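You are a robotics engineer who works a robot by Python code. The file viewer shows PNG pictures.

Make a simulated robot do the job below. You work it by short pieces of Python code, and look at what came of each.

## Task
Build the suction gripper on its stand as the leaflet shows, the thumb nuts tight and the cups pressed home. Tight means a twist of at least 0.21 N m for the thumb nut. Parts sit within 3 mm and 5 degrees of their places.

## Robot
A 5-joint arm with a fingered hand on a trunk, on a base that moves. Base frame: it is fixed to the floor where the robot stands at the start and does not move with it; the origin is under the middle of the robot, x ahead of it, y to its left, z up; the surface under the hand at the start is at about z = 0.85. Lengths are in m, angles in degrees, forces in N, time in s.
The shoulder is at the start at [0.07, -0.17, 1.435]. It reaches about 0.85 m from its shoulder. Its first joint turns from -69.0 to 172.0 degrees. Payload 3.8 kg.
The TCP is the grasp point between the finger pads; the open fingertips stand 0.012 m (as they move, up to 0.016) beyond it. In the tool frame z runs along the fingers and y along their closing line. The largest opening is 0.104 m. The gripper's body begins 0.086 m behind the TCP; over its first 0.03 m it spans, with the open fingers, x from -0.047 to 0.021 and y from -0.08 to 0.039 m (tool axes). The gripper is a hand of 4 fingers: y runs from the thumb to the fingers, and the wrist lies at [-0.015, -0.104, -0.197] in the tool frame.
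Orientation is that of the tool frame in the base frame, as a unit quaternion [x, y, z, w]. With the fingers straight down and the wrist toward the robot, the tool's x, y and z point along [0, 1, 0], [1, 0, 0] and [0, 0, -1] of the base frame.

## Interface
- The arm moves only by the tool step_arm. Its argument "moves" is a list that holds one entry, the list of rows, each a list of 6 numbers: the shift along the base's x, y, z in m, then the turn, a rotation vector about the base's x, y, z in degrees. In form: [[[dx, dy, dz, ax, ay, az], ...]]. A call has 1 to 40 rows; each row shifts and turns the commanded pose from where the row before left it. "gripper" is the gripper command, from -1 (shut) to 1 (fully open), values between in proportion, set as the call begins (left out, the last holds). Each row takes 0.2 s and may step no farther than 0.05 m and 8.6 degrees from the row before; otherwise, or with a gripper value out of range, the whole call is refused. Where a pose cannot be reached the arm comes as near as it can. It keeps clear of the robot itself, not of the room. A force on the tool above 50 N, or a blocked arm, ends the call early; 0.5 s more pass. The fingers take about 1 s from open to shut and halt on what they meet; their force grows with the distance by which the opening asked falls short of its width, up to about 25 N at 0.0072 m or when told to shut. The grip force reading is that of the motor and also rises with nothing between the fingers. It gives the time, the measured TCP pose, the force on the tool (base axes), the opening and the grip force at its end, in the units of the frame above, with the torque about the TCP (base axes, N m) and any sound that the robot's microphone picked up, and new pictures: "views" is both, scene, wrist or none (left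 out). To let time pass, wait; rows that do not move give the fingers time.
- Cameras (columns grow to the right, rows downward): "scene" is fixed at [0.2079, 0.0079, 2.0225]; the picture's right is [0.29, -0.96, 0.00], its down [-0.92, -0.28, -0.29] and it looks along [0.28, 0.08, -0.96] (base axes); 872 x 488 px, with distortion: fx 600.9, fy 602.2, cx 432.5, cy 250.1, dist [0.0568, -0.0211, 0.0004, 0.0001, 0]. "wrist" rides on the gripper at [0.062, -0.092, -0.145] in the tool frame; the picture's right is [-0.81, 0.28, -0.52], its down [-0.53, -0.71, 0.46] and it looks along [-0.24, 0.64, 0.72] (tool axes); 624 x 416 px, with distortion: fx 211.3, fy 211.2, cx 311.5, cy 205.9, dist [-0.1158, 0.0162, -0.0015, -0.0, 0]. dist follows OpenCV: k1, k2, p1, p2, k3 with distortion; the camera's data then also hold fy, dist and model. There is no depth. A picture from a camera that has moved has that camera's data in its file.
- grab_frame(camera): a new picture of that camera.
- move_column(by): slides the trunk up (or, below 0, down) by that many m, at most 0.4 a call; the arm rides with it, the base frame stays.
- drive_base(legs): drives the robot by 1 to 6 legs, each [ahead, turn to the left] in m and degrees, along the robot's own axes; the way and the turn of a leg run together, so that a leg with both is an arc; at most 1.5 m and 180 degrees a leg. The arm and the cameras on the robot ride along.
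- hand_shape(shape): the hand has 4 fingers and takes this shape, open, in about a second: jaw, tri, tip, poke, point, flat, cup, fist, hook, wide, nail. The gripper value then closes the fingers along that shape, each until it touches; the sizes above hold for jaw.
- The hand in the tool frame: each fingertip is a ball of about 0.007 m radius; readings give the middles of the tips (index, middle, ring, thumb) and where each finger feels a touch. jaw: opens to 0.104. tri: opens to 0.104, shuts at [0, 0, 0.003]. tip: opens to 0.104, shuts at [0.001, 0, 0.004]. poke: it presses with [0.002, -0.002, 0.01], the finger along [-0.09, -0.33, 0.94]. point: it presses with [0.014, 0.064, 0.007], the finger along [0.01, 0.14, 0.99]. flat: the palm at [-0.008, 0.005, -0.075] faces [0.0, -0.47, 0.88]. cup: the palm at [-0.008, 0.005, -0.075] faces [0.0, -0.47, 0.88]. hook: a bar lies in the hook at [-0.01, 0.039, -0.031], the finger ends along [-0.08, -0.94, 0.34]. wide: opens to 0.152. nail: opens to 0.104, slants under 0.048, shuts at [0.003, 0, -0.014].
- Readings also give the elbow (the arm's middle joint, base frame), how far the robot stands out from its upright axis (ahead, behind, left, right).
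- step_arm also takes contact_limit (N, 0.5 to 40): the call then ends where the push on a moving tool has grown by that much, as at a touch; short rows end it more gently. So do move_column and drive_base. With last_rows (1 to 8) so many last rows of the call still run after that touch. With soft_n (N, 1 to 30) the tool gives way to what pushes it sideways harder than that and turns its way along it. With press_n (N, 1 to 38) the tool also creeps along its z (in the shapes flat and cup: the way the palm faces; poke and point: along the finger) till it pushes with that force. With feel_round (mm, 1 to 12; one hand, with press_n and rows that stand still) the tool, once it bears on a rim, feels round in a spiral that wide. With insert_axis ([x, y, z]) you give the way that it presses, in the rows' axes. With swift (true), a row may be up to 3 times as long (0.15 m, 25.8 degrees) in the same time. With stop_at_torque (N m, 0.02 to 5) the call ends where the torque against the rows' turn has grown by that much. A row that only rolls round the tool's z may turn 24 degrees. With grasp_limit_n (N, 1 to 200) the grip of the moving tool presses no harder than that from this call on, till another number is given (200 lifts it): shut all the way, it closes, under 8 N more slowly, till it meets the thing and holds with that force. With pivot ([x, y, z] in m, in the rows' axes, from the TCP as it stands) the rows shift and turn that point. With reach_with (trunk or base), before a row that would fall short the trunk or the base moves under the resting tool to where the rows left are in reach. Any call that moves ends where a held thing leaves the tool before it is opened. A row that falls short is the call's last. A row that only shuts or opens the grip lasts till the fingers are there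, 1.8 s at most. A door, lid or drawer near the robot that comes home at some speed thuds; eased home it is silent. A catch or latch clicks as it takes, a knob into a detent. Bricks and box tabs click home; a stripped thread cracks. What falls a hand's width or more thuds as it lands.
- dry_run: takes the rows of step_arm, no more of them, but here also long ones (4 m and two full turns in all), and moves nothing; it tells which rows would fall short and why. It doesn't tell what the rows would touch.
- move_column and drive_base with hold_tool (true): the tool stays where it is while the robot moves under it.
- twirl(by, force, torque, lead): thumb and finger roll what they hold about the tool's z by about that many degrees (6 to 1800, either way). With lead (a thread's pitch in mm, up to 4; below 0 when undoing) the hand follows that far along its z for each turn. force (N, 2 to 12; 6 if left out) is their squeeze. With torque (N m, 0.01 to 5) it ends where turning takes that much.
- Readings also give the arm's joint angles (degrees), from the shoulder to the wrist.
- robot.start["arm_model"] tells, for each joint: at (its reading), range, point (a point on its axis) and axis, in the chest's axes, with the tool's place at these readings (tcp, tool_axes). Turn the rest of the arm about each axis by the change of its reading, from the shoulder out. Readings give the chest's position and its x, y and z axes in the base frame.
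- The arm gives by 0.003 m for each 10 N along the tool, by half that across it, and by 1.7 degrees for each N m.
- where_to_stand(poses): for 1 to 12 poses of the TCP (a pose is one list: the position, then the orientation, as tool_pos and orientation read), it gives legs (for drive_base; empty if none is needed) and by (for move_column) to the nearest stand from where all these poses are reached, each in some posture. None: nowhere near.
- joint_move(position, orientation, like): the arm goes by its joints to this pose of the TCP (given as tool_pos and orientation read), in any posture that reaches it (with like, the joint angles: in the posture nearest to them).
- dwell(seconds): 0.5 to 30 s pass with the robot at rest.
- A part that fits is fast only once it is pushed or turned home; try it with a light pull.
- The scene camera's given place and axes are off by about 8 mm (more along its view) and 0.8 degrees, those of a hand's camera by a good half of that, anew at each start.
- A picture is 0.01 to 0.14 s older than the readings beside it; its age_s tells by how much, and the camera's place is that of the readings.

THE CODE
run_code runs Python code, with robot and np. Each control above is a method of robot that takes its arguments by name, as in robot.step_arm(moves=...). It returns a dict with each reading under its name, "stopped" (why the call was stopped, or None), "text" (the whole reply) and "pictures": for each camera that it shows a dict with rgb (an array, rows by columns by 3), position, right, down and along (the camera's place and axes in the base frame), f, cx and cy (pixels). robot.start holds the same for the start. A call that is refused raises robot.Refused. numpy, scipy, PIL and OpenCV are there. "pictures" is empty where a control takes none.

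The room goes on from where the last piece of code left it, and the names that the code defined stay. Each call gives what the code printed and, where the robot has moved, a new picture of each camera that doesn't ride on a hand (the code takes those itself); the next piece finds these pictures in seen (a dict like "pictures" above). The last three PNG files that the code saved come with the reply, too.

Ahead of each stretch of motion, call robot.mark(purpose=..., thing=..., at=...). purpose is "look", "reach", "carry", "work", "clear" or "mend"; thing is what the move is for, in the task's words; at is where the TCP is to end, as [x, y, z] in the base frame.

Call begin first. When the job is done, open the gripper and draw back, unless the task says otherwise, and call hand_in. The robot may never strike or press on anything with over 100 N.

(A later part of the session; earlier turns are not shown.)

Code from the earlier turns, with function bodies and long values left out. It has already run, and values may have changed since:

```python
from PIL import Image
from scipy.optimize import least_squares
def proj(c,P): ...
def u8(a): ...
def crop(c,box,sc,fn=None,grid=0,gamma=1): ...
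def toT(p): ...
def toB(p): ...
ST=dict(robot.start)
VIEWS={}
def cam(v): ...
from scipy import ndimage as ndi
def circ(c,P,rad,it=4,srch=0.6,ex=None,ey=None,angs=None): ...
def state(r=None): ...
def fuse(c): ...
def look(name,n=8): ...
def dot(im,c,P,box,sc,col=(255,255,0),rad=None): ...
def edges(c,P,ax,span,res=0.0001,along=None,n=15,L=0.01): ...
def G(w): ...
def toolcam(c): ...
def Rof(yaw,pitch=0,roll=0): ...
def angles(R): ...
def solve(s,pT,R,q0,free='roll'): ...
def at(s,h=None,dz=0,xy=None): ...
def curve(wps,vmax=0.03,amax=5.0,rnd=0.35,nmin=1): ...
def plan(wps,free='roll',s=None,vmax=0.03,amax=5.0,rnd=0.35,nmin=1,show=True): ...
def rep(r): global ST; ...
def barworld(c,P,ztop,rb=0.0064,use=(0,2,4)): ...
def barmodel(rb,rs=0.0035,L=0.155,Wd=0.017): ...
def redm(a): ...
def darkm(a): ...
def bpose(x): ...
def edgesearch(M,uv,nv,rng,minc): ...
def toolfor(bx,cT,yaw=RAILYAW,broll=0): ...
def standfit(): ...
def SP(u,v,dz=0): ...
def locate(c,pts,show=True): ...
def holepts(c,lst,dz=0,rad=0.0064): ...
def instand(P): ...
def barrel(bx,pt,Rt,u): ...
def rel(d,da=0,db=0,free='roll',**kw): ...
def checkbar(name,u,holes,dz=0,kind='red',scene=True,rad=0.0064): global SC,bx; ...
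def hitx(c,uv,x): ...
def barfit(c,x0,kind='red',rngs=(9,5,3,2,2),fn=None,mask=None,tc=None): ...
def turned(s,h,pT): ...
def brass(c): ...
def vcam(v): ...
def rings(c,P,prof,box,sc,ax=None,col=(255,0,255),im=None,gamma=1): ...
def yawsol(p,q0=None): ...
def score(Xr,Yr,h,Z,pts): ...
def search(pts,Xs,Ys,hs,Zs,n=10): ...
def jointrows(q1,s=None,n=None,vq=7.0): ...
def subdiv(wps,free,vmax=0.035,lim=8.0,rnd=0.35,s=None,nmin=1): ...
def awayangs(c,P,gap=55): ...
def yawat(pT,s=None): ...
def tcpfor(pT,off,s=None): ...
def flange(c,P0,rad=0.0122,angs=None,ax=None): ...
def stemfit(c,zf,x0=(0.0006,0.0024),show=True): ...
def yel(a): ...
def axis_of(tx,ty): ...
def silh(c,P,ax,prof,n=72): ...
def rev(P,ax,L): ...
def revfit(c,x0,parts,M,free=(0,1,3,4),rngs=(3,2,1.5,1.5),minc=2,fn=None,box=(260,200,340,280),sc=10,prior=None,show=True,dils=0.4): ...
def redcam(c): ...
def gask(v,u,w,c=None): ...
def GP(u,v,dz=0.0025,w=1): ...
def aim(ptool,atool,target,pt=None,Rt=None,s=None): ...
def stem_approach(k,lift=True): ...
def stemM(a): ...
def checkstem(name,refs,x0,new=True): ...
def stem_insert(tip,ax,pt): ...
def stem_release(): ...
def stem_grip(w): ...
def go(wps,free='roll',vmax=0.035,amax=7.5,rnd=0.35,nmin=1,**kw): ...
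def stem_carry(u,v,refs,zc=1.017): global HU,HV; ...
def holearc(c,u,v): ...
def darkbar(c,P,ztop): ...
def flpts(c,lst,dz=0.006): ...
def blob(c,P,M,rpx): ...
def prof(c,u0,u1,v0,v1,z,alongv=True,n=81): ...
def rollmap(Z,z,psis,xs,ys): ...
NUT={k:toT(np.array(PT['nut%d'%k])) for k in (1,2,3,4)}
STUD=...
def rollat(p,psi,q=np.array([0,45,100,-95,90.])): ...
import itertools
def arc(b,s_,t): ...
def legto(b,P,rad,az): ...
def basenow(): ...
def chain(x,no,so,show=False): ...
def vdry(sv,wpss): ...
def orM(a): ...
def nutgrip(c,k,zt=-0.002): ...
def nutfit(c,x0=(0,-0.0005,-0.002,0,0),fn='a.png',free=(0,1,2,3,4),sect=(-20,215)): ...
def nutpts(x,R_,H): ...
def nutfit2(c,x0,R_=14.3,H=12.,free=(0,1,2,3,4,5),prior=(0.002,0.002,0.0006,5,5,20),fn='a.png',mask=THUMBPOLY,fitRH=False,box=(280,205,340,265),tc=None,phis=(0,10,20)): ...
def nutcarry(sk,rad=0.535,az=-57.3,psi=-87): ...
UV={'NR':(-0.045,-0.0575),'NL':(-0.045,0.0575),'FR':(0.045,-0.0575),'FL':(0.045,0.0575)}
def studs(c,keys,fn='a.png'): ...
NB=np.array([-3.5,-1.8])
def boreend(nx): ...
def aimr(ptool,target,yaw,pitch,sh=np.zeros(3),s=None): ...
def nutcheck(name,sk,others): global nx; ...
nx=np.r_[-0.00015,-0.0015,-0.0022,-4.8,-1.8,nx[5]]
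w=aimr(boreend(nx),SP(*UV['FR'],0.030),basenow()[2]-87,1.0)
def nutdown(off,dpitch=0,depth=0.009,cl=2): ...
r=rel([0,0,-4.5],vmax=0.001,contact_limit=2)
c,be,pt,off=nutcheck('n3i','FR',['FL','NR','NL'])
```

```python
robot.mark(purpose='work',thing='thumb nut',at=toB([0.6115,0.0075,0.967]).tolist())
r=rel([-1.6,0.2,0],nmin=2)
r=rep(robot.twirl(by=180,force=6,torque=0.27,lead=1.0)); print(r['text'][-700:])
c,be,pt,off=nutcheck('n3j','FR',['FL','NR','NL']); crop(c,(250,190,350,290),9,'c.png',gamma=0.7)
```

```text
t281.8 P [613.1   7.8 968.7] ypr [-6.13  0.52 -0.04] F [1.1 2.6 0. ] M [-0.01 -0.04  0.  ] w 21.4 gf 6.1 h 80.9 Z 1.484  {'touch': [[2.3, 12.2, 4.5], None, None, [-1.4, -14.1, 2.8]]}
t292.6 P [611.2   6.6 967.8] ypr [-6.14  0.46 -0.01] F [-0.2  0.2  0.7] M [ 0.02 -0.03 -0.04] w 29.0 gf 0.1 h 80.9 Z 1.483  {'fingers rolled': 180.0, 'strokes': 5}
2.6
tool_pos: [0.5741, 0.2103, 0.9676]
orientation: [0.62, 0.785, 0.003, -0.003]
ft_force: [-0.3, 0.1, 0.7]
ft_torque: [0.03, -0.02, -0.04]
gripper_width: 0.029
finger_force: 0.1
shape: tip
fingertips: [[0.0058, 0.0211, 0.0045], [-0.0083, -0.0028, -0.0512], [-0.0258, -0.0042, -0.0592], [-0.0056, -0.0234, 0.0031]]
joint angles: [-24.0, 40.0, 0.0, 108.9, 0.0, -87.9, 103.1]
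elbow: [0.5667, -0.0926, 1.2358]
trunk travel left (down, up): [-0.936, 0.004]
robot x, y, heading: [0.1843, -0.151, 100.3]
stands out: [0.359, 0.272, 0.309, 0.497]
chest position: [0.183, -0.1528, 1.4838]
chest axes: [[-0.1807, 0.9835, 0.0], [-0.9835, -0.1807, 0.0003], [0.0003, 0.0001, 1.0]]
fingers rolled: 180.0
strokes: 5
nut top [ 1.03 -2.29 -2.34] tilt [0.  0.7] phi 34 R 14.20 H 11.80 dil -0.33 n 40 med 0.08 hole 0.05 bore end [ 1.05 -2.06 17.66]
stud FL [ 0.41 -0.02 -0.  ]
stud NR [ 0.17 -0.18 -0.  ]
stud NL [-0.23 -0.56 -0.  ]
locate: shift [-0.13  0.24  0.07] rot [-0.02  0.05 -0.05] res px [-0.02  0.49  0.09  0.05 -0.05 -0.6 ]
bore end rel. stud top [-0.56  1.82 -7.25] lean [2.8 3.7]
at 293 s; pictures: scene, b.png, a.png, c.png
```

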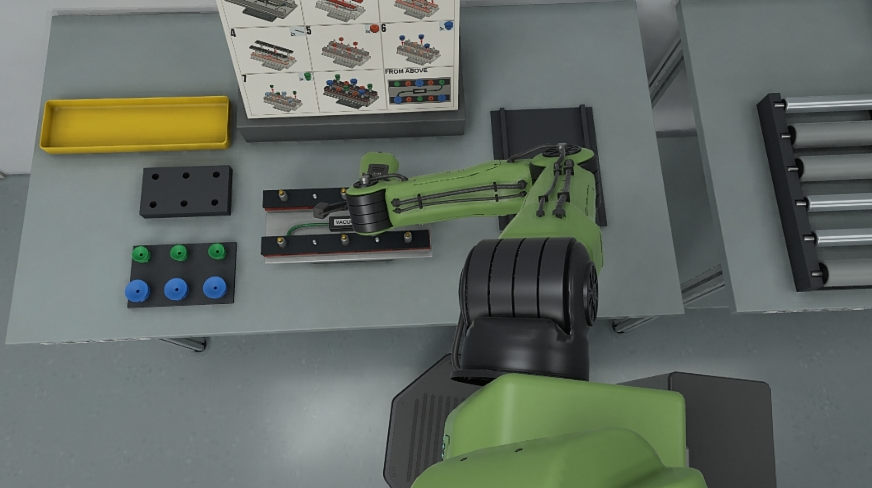

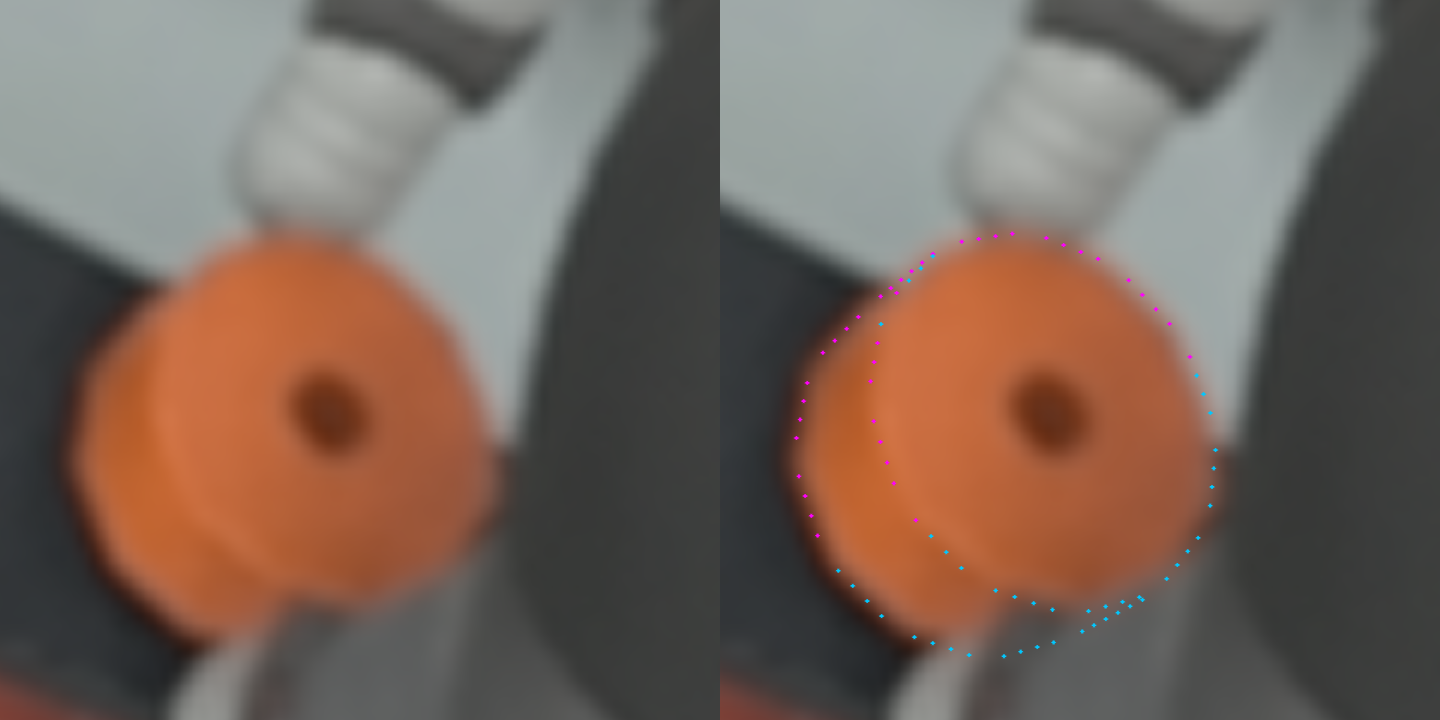

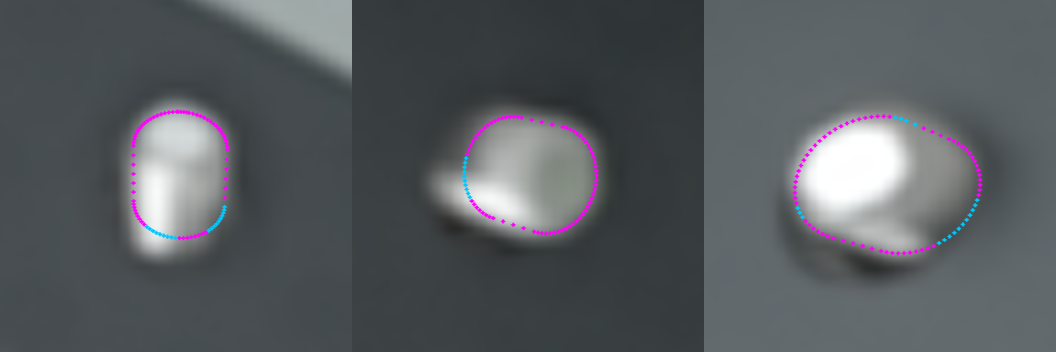

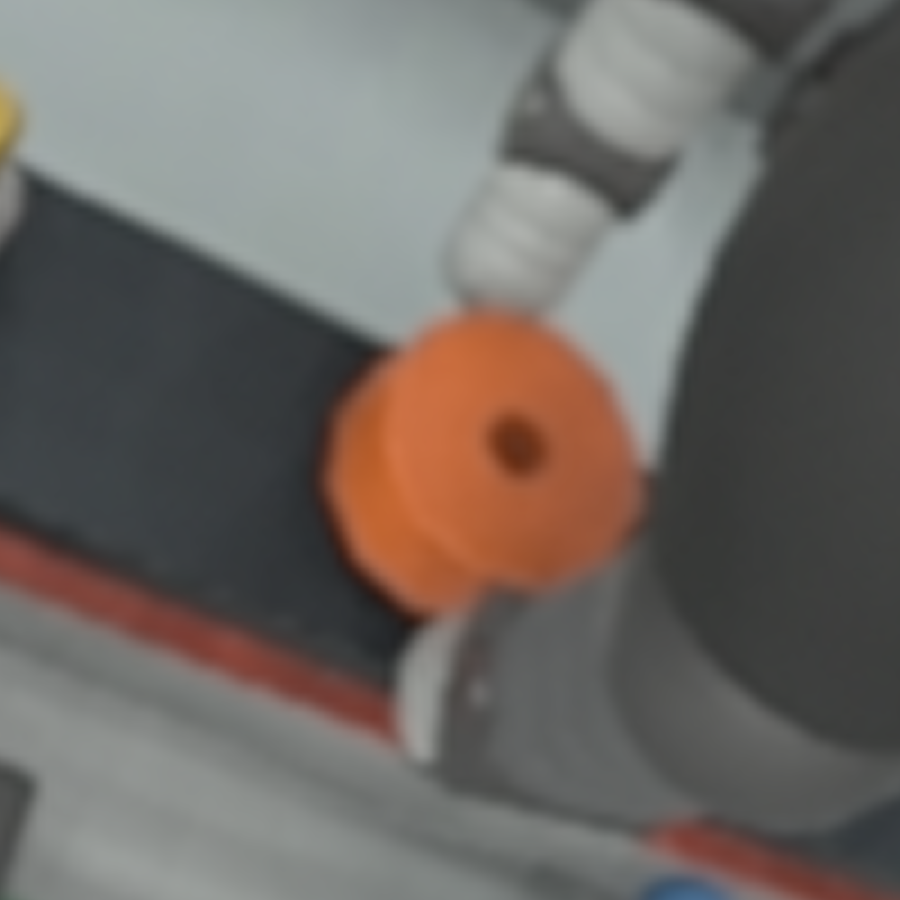

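```python
def nutz(c,sk,pt=None):
    """height of the nut's top over the rail, from the ray through its hole and the stud's axis"""
    c1,pt,Rt=locate(c,studs(c,[k for k in UV if k!=sk and k not in DONE],fn=None),show=False) if False else (cam(c),None,None)
    P,r_,e=circ(c1,toB(SP(*UV[sk],0.0375)),0.003,srch=0.6); d=P-c1['position']; d/=np.linalg.norm(d); A=toB(SP(*UV[sk],0))
    t=np.linalg.lstsq(d[:2,None],(A-c1['position'])[:2],rcond=None)[0][0]; Q=c1['position']+t*d; print('nut top over rail',((instand(Q)-[*UV[sk],0])*1e3).round(2),round(e,2))
nutz(c,'FR')
r=rep(robot.twirl(by=540,force=6,torque=0.27,lead=1.0)); print(r['text'][-300:])
c=look('n3k',8); nutz(c,'FR'); crop(c,(250,190,350,290),9,'c.png',gamma=0.7)
```

```text
nut top over rail [ 0.03  0.04 37.26] 0.04
t322.9 P [611.3   6.4 967.4] ypr [-6.16  0.52  0.12] F [0.8 0.2 0.5] M [ 0.03 -0.   -0.01] w 30.1 gf 0.0 h 80.9 Z 1.484  {'mean force': [-0.76, -0.47, 0.13], 'fingers rolled': 538.0, 'strokes': 14}
2334]
trunk travel left (down, up): [-0.936, 0.004]
robot x, y, heading: [0.1843, -0.151, 100.3]
stands out: [0.359, 0.272, 0.309, 0.498]
chest position: [0.183, -0.1528, 1.4838]
chest axes: [[-0.1807, 0.9835, 0.0], [-0.9835, -0.1807, 0.0002], [0.0002, 0.0001, 1.0]]
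fingers rolled: 538.0
strokes: 14
nut top over rail [-0.13 -0.18 36.68] 0.05
at 323 s; pictures: scene, c.png
```

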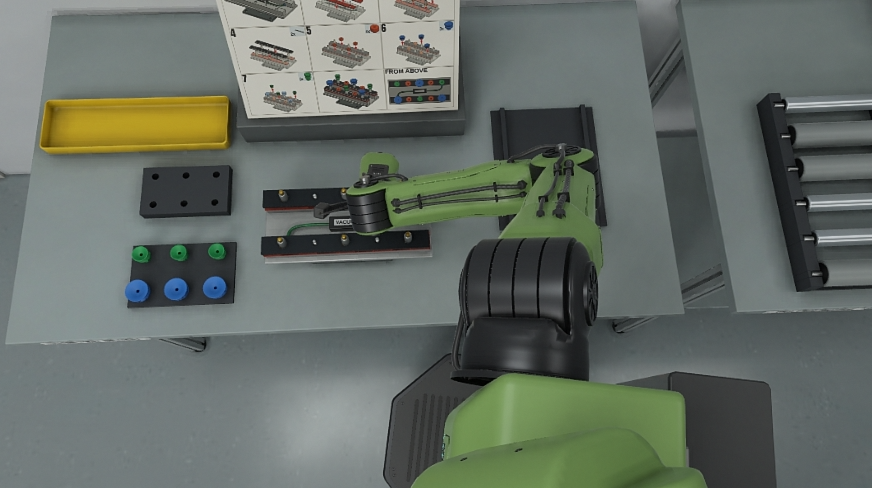

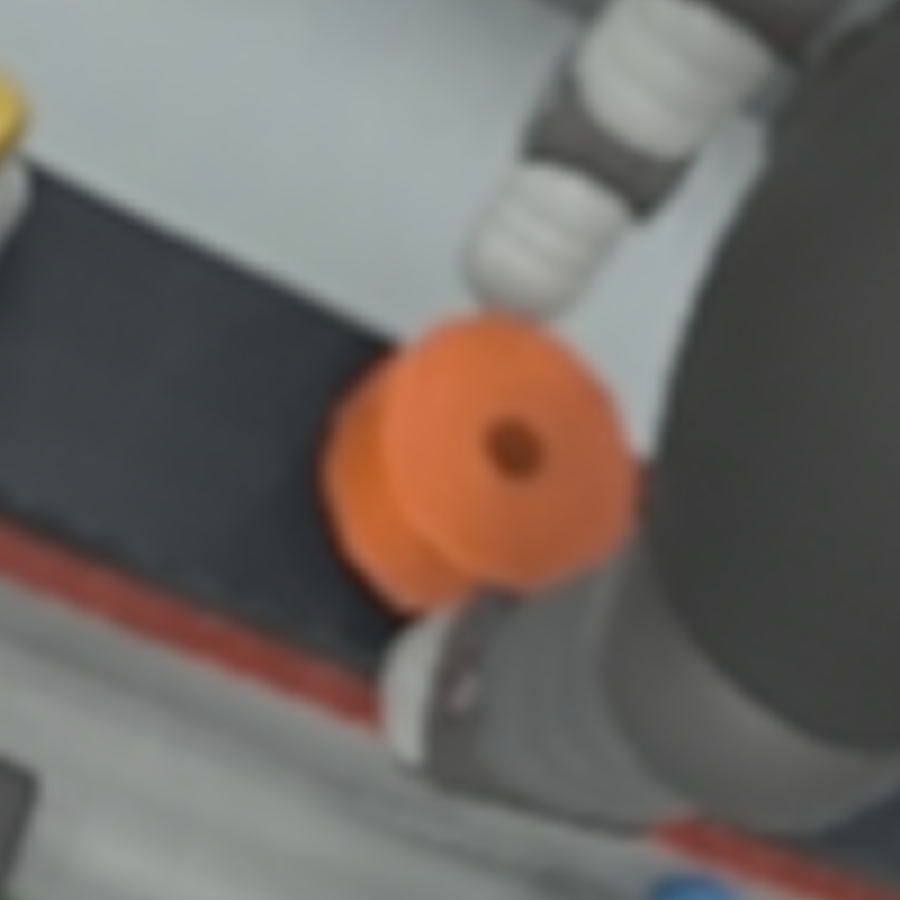

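```python
def register(ca,cb,pts,half=9,show=True):
    """pose of picture b such that the fixed points (bench) seen in a match; a's pose is taken as true"""
    A=cam(ca); B=cam(cb); ga=ca['rgb'].astype(np.float32).mean(-1); gb=cb['rgb'].astype(np.float32).mean(-1); obs=[]
    for P in pts:
        ua=proj(A,toB(P)); ub=proj(B,toB(P))
        if not(half<min(ua[0],ub[0]) and max(ua[0],ub[0])<623-half and half<min(ua[1],ub[1]) and max(ua[1],ub[1])<415-half): continue
        yy,xx=np.mgrid[-half:half+1,-half:half+1]; ta=ndi.map_coordinates(ga,[ua[1]+yy,ua[0]+xx],order=3); ta=(ta-ta.mean())/ta.std()
        def f(d):
            tb=ndi.map_coordinates(gb,[ub[1]+d[1]+yy,ub[0]+d[0]+xx],order=3); return ((tb-tb.mean())/tb.std()-ta).ravel()
        s=least_squares(f,[0.01,0.01],diff_step=None,x_scale=0.5,jac='3-point'); 
        if s.fun.std()<0.3: obs.append((P,ub+s.x))
    c1,pt,Rt=locate(cb,obs,show=show); return c1,pt,Rt
FIX=[SP(0.045,0.115,0.045),SP(0.045,0,0.045),SP(0.045,0.0575,0.022),SP(-0.045,0.0575,0.022),SP(-0.045,-0.0575,0.022),SP(-0.045,0,0.045),SP(-0.045,-0.115,0.045),SP(0.028,0.155,0.0173),SP(0.062,0.155,0.0173),SP(0,0,-0.007),SP(0,0.03,-0.007),SP(-0.028,-0.155,0.0173)]
def nutz2(c1,sk):
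    P,r_,e=circ(c1,toB(SP(*UV[sk],0.0375)),0.003,srch=0.6); d=P-c1['position']; d/=np.linalg.norm(d); A=toB(SP(*UV[sk],0))
    t=np.linalg.lstsq(d[:2,None],(A-c1['position'])[:2],rcond=None)[0][0]; Q=c1['position']+t*d; o=(instand(Q)-[*UV[sk],0])*1e3; print('nut top over rail',o.round(2),round(e,2)); return o
for k in ('n3f','n3i','n3j','n3k'):
    c1,pt,Rt=register(VIEWS['n3j'],VIEWS[k],FIX); print(k,(toT(pt)*1e3).round(2)); nutz2(c1,'FR')
```

```text
locate: shift [ 0.34  0.17 -1.12] rot [-0.06  0.01  0.04] res px [-0.11 -0.3   0.03  0.03 -0.01 -0.12 -0.19  0.16  0.03 -0.09  0.04  0.11  0.   -0.06  0.16  0.25  0.26  0.03 -0.04 -0.09 -0.14  0.04 -0.02 -0.05]
n3f [612.1    7.16 969.59]
nut top over rail [-0.02 -0.02 40.53] 0.04
locate: shift [-0.48 -0.29 -1.41] rot [-0.05  0.    0.05] res px [-0.11 -0.1   0.01  0.05  0.03 -0.05 -0.06  0.09  0.03 -0.04  0.04  0.01 -0.04  0.    0.05  0.23  0.08 -0.02 -0.01 -0.14 -0.1   0.02  0.02 -0.02]
n3i [612.46   7.41 968.1 ]
nut top over rail [ 0.02  0.03 37.97] 0.08
locate: shift [-0. -0.  0.] rot [ 0.  0. -0.] res px [-0.  0.  0. -0. -0.  0. -0. -0. -0. -0.  0. -0.  0. -0. -0.  0.  0. -0.  0.  0. -0.  0.  0.  0.]
n3j [610.93   6.5  968.05]
nut top over rail [ 0.03  0.04 37.26] 0.04
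locate: shift [-0.16  0.38 -0.96] rot [ 0.07 -0.    0.05] res px [ 0.19  0.2  -0.1   0.06  0.08  0.08  0.21  0.04 -0.08 -0.08 -0.04 -0.13  0.02  0.08 -0.14 -0.17 -0.48 -0.05  0.02 -0.02  0.04 -0.03  0.06  0.06]
n3k [610.99   6.51 966.75]
nut top over rail [-0.01 -0.01 35.25] 0.05
at 323 s; pictures: none, as the robot has not moved
```

```python
r=rep(robot.twirl(by=540,force=6,torque=0.27,lead=1.75)); print(r['text'][-300:])
c=look('n3l',8); c1,pt,Rt=register(VIEWS['n3j'],c,FIX); print((toT(pt)*1e3).round(2)); nutz2(c1,'FR'); crop(c,(250,190,350,290),9,'c.png',gamma=0.7)
```

```text
t365.7 P [611.4   8.3 964.8] ypr [-5.88  0.56  0.3 ] F [-0.2  1.6  1.4] M [0.02 0.   0.14] w 23.3 gf 9.1 h 80.9 Z 1.483 STOP the arm has no room for the strokes {'touch': [[-0.1, 14.0, 4.1], None, None, [-1.2, -14.1, 1.9]], 'fingers rolled': 398.0, 'strokes': 11}
]
robot x, y, heading: [0.1843, -0.151, 100.3]
stands out: [0.359, 0.272, 0.309, 0.495]
chest position: [0.1839, -0.1526, 1.4841]
chest axes: [[-0.1808, 0.9835, -0.0004], [-0.9835, -0.1808, 0.0005], [0.0004, 0.0005, 1.0]]
fingers rolled: 398.0
strokes: 11
stopped: the arm has no room for the strokes
locate: shift [ 0.15 -0.18 -0.06] rot [0.08 0.01 0.1 ] res px [ 0.19  0.32 -0.07 -0.03  0.1   0.14  0.37  0.03 -0.12 -0.15 -0.02 -0.21  0.01  0.07 -0.39 -0.15 -0.74 -0.07  0.03 -0.05  0.03  0.09  0.11  0.17]
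[611.46   7.61 964.81]
nut top over rail [ 0.03  0.04 34.09] 0.08
at 366 s; pictures: scene, c.png
```

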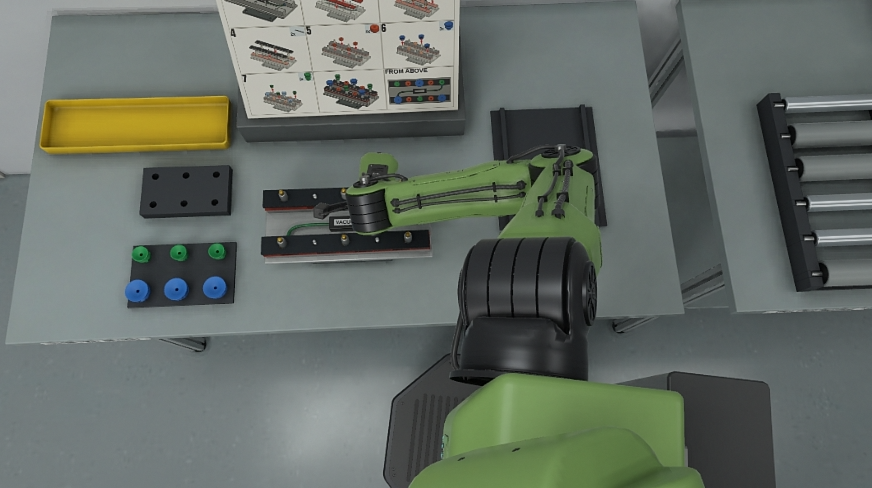

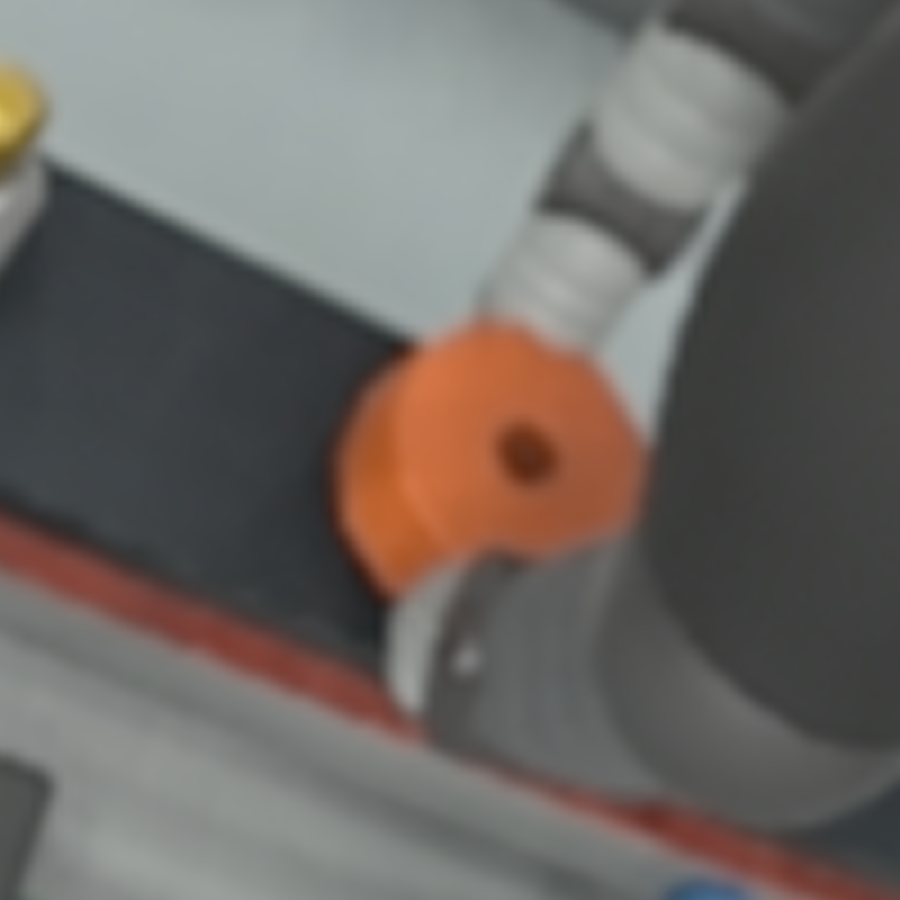

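```python
def torq(n=6):
    out=[]
    for i in range(n):
        g=robot.grab_frame(camera='wrist'); out.append(g.get('ft_torque',[np.nan]*3))
    return np.array(out)
print(torq(4))
r=rep(robot.step_arm(moves=[[[0]*6]],gripper=-1,grasp_limit_n=20)); print(r['fingertips']); print(torq(6)[:,2])
```

```text
[[nan nan nan]
 [nan nan nan]
 [nan nan nan]
 [nan nan nan]]
t366.4 P [611.7   8.2 964.7] ypr [-5.68  0.51  0.24] F [0.9 2.1 0.5] M [ 0.02 -0.01  0.18] w 21.0 gf 19.6 h 80.9 Z 1.484  {'mean force': [-0.18, 2.39, 0.04], 'touch': [[-1.1, 13.4, 3.5], None, None, [-0.6, -13.5, 1.7]]}
[[0.0002, 0.0163, 0.0028], [-0.0081, -0.0028, -0.0582], [-0.0254, -0.0039, -0.066], [-0.003, -0.0184, 0.0021]]
[nan nan nan nan nan nan]
at 366 s; pictures: scene
```

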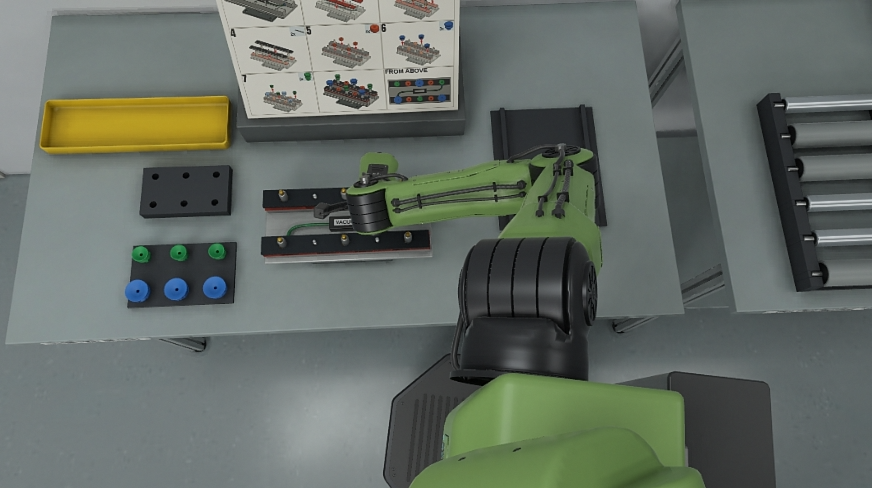

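```python
def wturn(da,dT,step=1.0):
    s=state(); y,p_,_=angles(s['R']); P=toT(s['p'])
    rows,e=plan([[*P,y+da,p_]],'roll',s,amax=step,show=False)
    d=robot.dry_run(moves=[rows]); assert 'would fall short' not in d, d['text']
    print(len(rows),'rows, end',np.round(angles(e['R']),2))
    return rep(robot.step_arm(moves=[rows],stop_at_torque=dT))
c0=look('n3m',8); x0=nutfit2(c0,[0,-0.0015,-0.001,-1,-1,0],R_=14.2,H=11.8,fn=None)
r=wturn(-16,0.12); print(r['fingertips'])
c=look('n3n',8); x1=nutfit2(c,[0,-0.0015,-0.001,-1,-1,0],R_=14.2,H=11.8)
```

```text
nut top [-0.44 -2.04 -1.37] tilt [-1.9 -1.9] phi 18 R 14.20 H 11.80 dil -0.13 n 35 med 0.10 hole 0.09 bore end [-1.12 -2.71 18.61]
19 rows, end [-21.66   0.51  -0.06]
t370.4 P [611.2   6.3 965.4] ypr [-21.54   0.66   0.  ] F [-0.6 -3.2 -0.2] M [-0.03 -0.01  0.25] w 21.0 gf 20.1 h 80.9 Z 1.483  {'touch': [[0.2, 13.2, 4.2], None, None, [0.6, -13.8, 3.6]]}
[[0.0016, 0.0159, 0.0033], [-0.0086, -0.0023, -0.0588], [-0.0254, -0.0039, -0.066], [-0.0019, -0.019, 0.0032]]
nut top [ 0.33 -1.96 -1.27] tilt [-1.4 -0.9] phi 21 R 14.20 H 11.80 dil -0.22 n 35 med 0.08 hole 0.10 bore end [-0.17 -2.27 18.73]
at 370 s; pictures: scene, a.png
```

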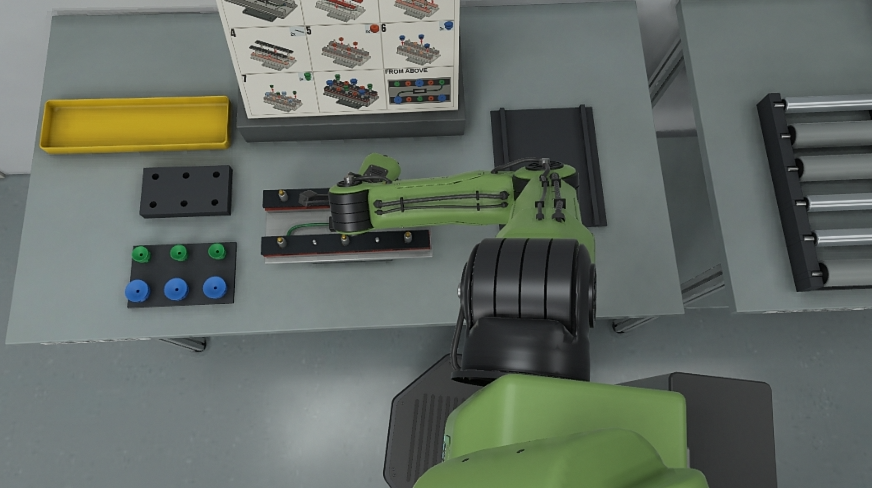

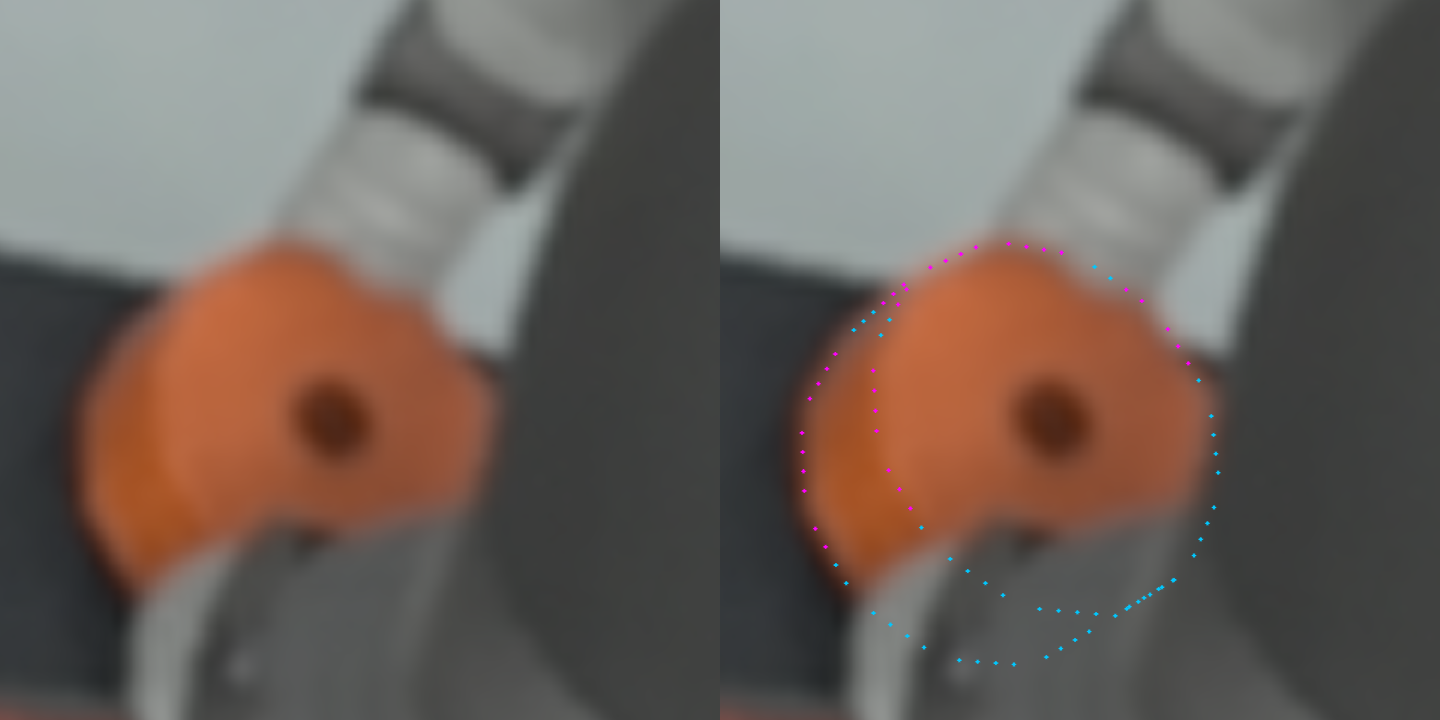

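```python
r=wturn(-9,0.10)
def tq(n=3):
    v=[ST['ft_torque'][2]]
    for i in range(n): v.append(robot.dwell(seconds=0.5)['ft_torque'][2])
    print('twist',v,'mean %.3f'%np.mean(v)); return np.mean(v)
tq(3)
c=look('n3o',8); x1=nutfit2(c,[0,-0.0015,-0.001,-1,-1,0],R_=14.2,H=11.8)
```

```text
12 rows, end [-30.55   0.66  -0.59]
t373.0 P [610.5   7.5 965.1] ypr [-30.39   0.69  -0.46] F [-1.2 -2.4  0.8] M [ 0.01 -0.01  0.24] w 20.8 gf 20.2 h 80.9 Z 1.483  {'touch': [[0.0, 12.8, 4.0], None, None, [1.6, -14.4, 3.0]]}
twist [0.24, 0.26, 0.28, 0.28] mean 0.265
nut top [ 0.8  -1.54 -1.01] tilt [-2.2 -2.8] phi -5 R 14.20 H 11.80 dil 0.04 n 37 med 0.07 hole 0.07 bore end [ 0.05 -2.53 18.95]
at 375 s; pictures: scene, a.png
```

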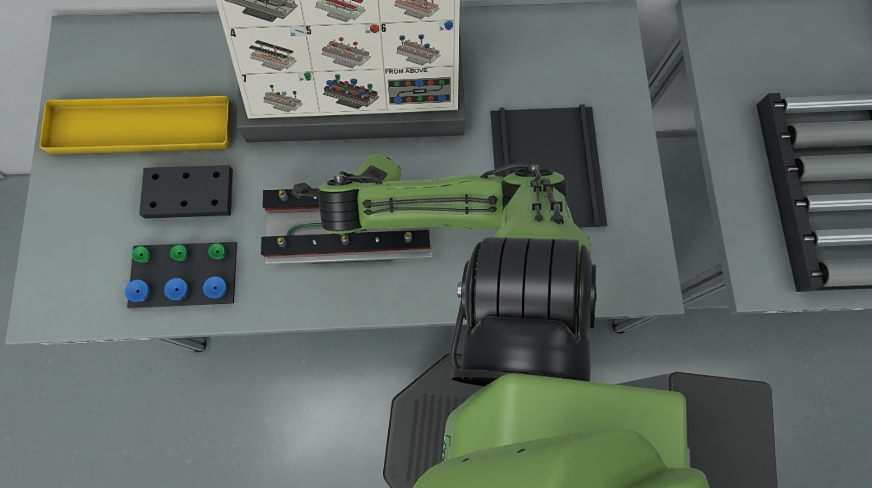

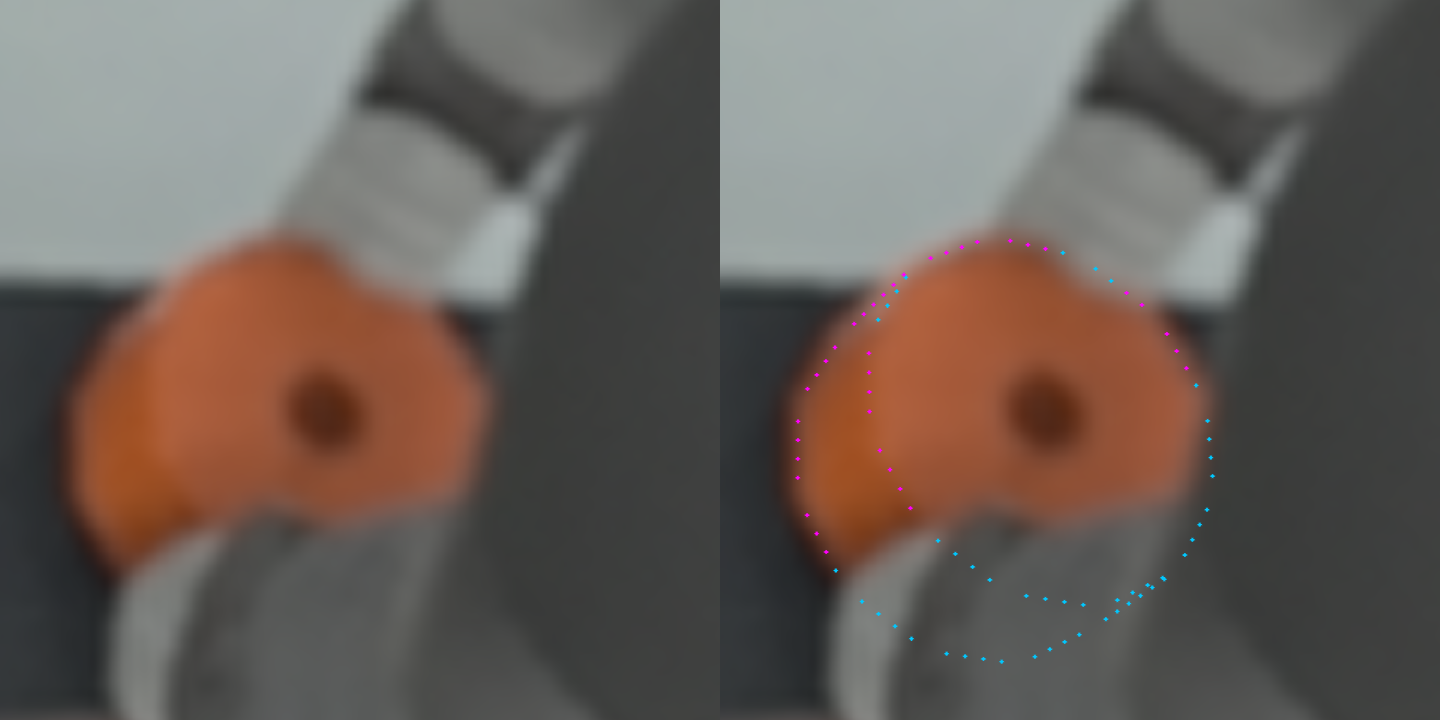

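```python
r=wturn(-7,0.10); tq(3); print(state()['q'], r.get('sound'))
```

```text
10 rows, end [-37.41   0.7   -1.24]
t376.6 P [610.2   7.6 965.1] ypr [-37.19   0.5   -1.28] F [-0.5 -2.7  0.3] M [0.03 0.03 0.33] w 20.7 gf 20.0 h 80.9 Z 1.483  {'touch': [[-0.1, 13.1, 3.8], None, None, [2.1, -13.5, 3.2]]}
twist [0.33, 0.3, 0.27, 0.29] mean 0.297
[ -11.7   33.6  100.2 -107.1  119.8] None
at 378 s; pictures: scene
```

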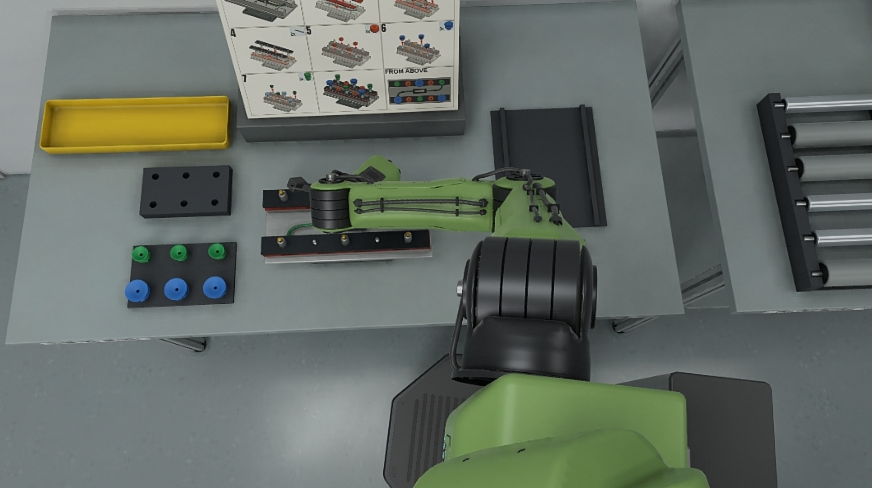

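```python
DONE=['FR']
def nutleave():
    s=state(); P=toT(s['p']); y=angles(s['R'])[0]
    robot.mark(purpose='clear',thing='thumb nut',at=toB([P[0]-0.02,P[1],1.015]).tolist())
    r=rep(robot.step_arm(moves=[[[0]*6]],gripper=G(0.044)))
    r=go([[P[0],P[1],P[2]+0.025,y+9,0],[P[0]-0.02,P[1],1.015,y+40,0]],vmax=0.025,amax=8); assert not r['stopped']; return r
b0=basenow()
def chain(x,no,so,show=False):
    b=b0; cost=[]
    for i in range(len(no)):
        l,b=legto(b,NUT[no[i]],x[2*i],x[2*i+1]); yaw=b[2]+x[2*i+1]+np.interp(x[2*i+1],[-50,-40,-30],[36,28,24])
        cost+=[l[0]/0.1,l[1]/60,max(0,b[0]-0.115)/0.005,yaw/(35 if no[i]<3 else 60)]
        if show: print('pick',no[i],l.round(3),b.round(3),'r,az',x[2*i:2*i+2].round(3),'yaw %.0f'%yaw)
        l,b=legto(b,STUD[so[i]],0.53,-57.5); yaw=b[2]-95
        cost+=[l[0]/0.1,l[1]/60,max(0,b[0]-0.12)/0.005,(yaw-0)/12]
        if show: print('  place',so[i],l.round(3),b.round(3),'yaw %.0f'%yaw)
    return np.array(cost)
out=[]
for no in itertools.permutations((4,2,1)):
    for so in itertools.permutations(('NR','NL','FL')):
        s_=least_squares(chain,[0.42,-42]*3,bounds=([0.39,-50]*3,[0.52,-25]*3),x_scale=[0.01,2]*3,args=(no,so),max_nfev=20,diff_step=1e-3); out.append((s_.cost,no,so,s_.x))
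out.sort(key=lambda t:t[0])
for c_,no,so,x in out[:3]: print(round(c_,2)); chain(x,no,so,True)
r=nutleave()
c=look('n3u',8); Image.fromarray(u8(c['rgb'])).resize((1248,832)).save('b.png')
```

```text
6.75
pick 4 [ -0.059 -75.794] [ 0.081 -0.242  5.116] r,az [  0.42 -25.  ] yaw 4
  place NR [-0.029 82.908] [ 0.063 -0.261 88.024] yaw -7
pick 2 [ -0.022 -32.241] [ 0.057 -0.282 55.784] r,az [  0.425 -50.   ] yaw 42
  place NL [ 0.108 36.553] [ 0.086 -0.18  92.337] yaw -3
pick 1 [ -0.007 -43.476] [ 0.083 -0.187 48.86 ] r,az [  0.39 -50.  ] yaw 35
  place FL [ 0.104 32.629] [ 0.127 -0.093 81.489] yaw -14
6.82
pick 4 [ -0.059 -75.759] [ 0.081 -0.243  5.152] r,az [  0.42 -25.  ] yaw 4
  place NR [-0.028 82.873] [ 0.063 -0.261 88.025] yaw -7
pick 1 [ -0.016 -26.775] [ 0.059 -0.277 61.25 ] r,az [  0.422 -50.   ] yaw 47
  place NL [ 0.105 30.595] [ 0.083 -0.176 91.844] yaw -3
pick 2 [  0.026 -54.258] [ 0.094 -0.154 37.587] r,az [  0.395 -50.   ] yaw 24
  place FL [ 0.069 44.195] [ 0.128 -0.096 81.782] yaw -13
7.06
pick 4 [ -0.06  -75.597] [ 0.08  -0.244  5.313] r,az [  0.42 -25.  ] yaw 4
  place NR [-0.027 82.715] [ 0.063 -0.261 88.029] yaw -7
pick 1 [  0.026 -32.044] [ 0.071 -0.237 55.985] r,az [  0.404 -50.   ] yaw 42
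  place FL [ 0.154 25.575] [ 0.127 -0.094 81.56 ] yaw -13
pick 2 [ -0.056 -46.088] [ 0.099 -0.14  35.472] r,az [  0.394 -50.   ] yaw 21
  place NL [-0.039 56.085] [ 0.082 -0.174 91.557] yaw -3
t379.4 P [611.    6.5 965.6] ypr [-37.8    0.53  -1.31] F [-0.1  0.4  0.1] M [-0.02 -0.02  0.  ] w 43.7 gf 0.1 h 80.9 Z 1.484  {'mean force': [0.31, -0.88, 0.01]}
t381.5 P [ 589.5    7.5 1015.1] ypr [ 2.6  -0.14 -1.88] F [-0.  -0.1  0.4] M [0.03 0.01 0.01] w 43.9 gf 0.1 h 80.9 Z 1.484
at 381 s; pictures: scene, b.png
```

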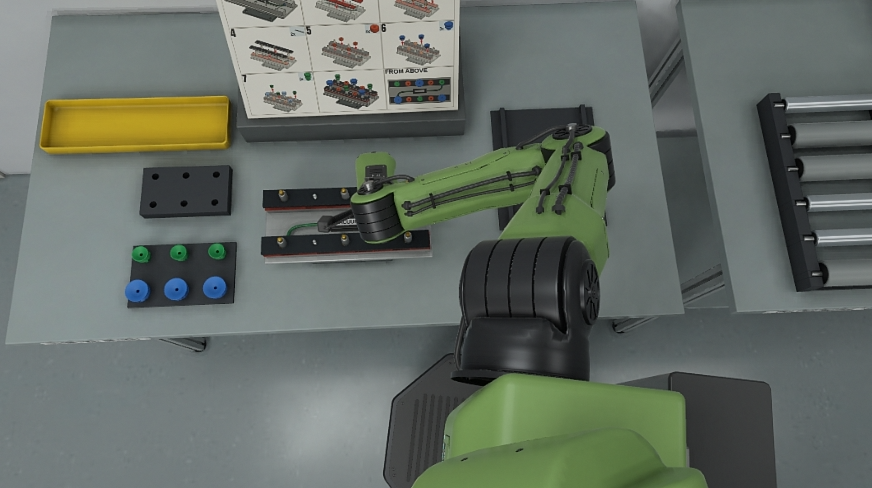

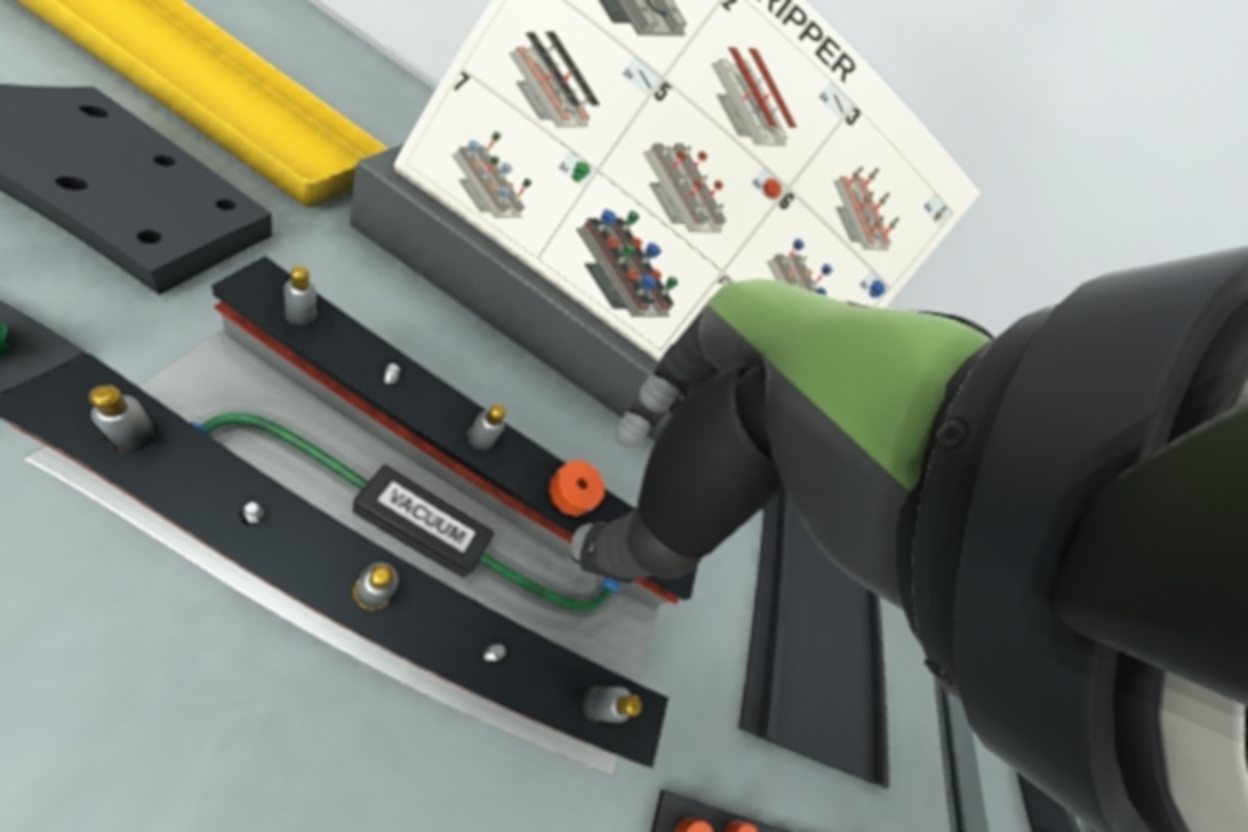

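```python
b0=basenow()
for rad,az in ((0.42,-30),(0.43,-38),(0.42,-38),(0.43,-45),(0.415,-45)):
    l,b=legto(b0,NUT[4],rad,az); l2,b2=legto(b,STUD['NR'],0.53,-57.5); e=at(state(),h=b[2],xy=b[:2])
    print(rad,az,l.round(3),b.round(3),'hand',toT(e['p']).round(2),'yaw',round(yawat([*NUT[4][:2],0.872],e)),'|',l2.round(3),b2.round(3))
```

```text
0.42 -30 [ -0.066 -69.658] [ 0.078 -0.25  11.252] hand [ 0.44 -0.62  1.02] yaw 4 | [-0.021 77.261] [ 0.066 -0.265 88.514]
0.43 -38 [ -0.113 -55.304] [ 0.056 -0.293 25.607] hand [ 0.5  -0.56  1.02] yaw 12 | [ 0.026 63.726] [ 0.07  -0.272 89.332]
0.42 -38 [ -0.079 -59.621] [ 0.074 -0.264 21.29 ] hand [ 0.49 -0.56  1.02] yaw 9 | [-0.009 67.96 ] [ 0.069 -0.271 89.25 ]
0.43 -45 [ -0.139 -44.457] [ 0.051 -0.321 36.454] hand [ 0.53 -0.5   1.02] yaw 20 | [ 0.051 53.581] [ 0.073 -0.277 90.036]
0.415 -45 [ -0.076 -52.703] [ 0.079 -0.265 28.208] hand [ 0.53 -0.51  1.02] yaw 14 | [-0.013 61.677] [ 0.072 -0.276 89.885]
at 381 s; pictures: none, as the robot has not moved
```

```python
def nutreach(k,rad,az):
    robot.mark(purpose='reach',thing='thumb nut',at=toB([*NUT[k][:2],0.872]).tolist())
    l,b=legto(basenow(),NUT[k],rad,az); print(l,b); assert b[0]<0.125
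    r=rep(robot.drive_base(legs=[l.tolist()])); assert not r['stopped']
    y=yawat([*NUT[k][:2],0.872]); P=toT(state()['p']); d=NUT[k][:2]-P[:2]
    r=go([[*(NUT[k][:2]-0.08*d),0.935,y-6,0],[*NUT[k][:2],0.900,y,0]],vmax=0.035,amax=7,gripper=G(0.044)); assert not r['stopped']
    c=look('n%dh'%k,8); Image.fromarray(u8(c['rgb'])).resize((1248,832)).save('b.png'); return c
c=nutreach(4,0.415,-45)
cc=cam(c); uv=proj(cc,toB(SP(0.045,-0.0575,0.025))); print(uv)
if uv[1]>5: Image.fromarray(rings(cc,toB(SP(0.045,-0.0575,0)),[(14,34.1),(14,22.1),(7,17.3)],(uv[0]-40,uv[1]-25,uv[0]+40,uv[1]+25),14,gamma=0.7)).save('a.png')
```

```text
[ -0.0757 -52.7027] [ 0.0788 -0.2653 28.2083]
t384.4 P [ 534.8 -506.6 1014.5] ypr [-49.86  -0.07  -1.87] F [-0.7 -0.1 -0.8] M [-0.02  0.02  0.  ] w 43.9 gf 0.1 h 28.5 Z 1.483  
t387.4 P [ 474.7 -385.6  899.7] ypr [14.25 -0.03 -0.08] F [0.2 0.8 0. ] M [ 0.02  0.   -0.04] w 43.9 gf 0.1 h 28.5 Z 1.483  
[147.7863 -84.1268]
at 387 s; pictures: scene, b.png
```

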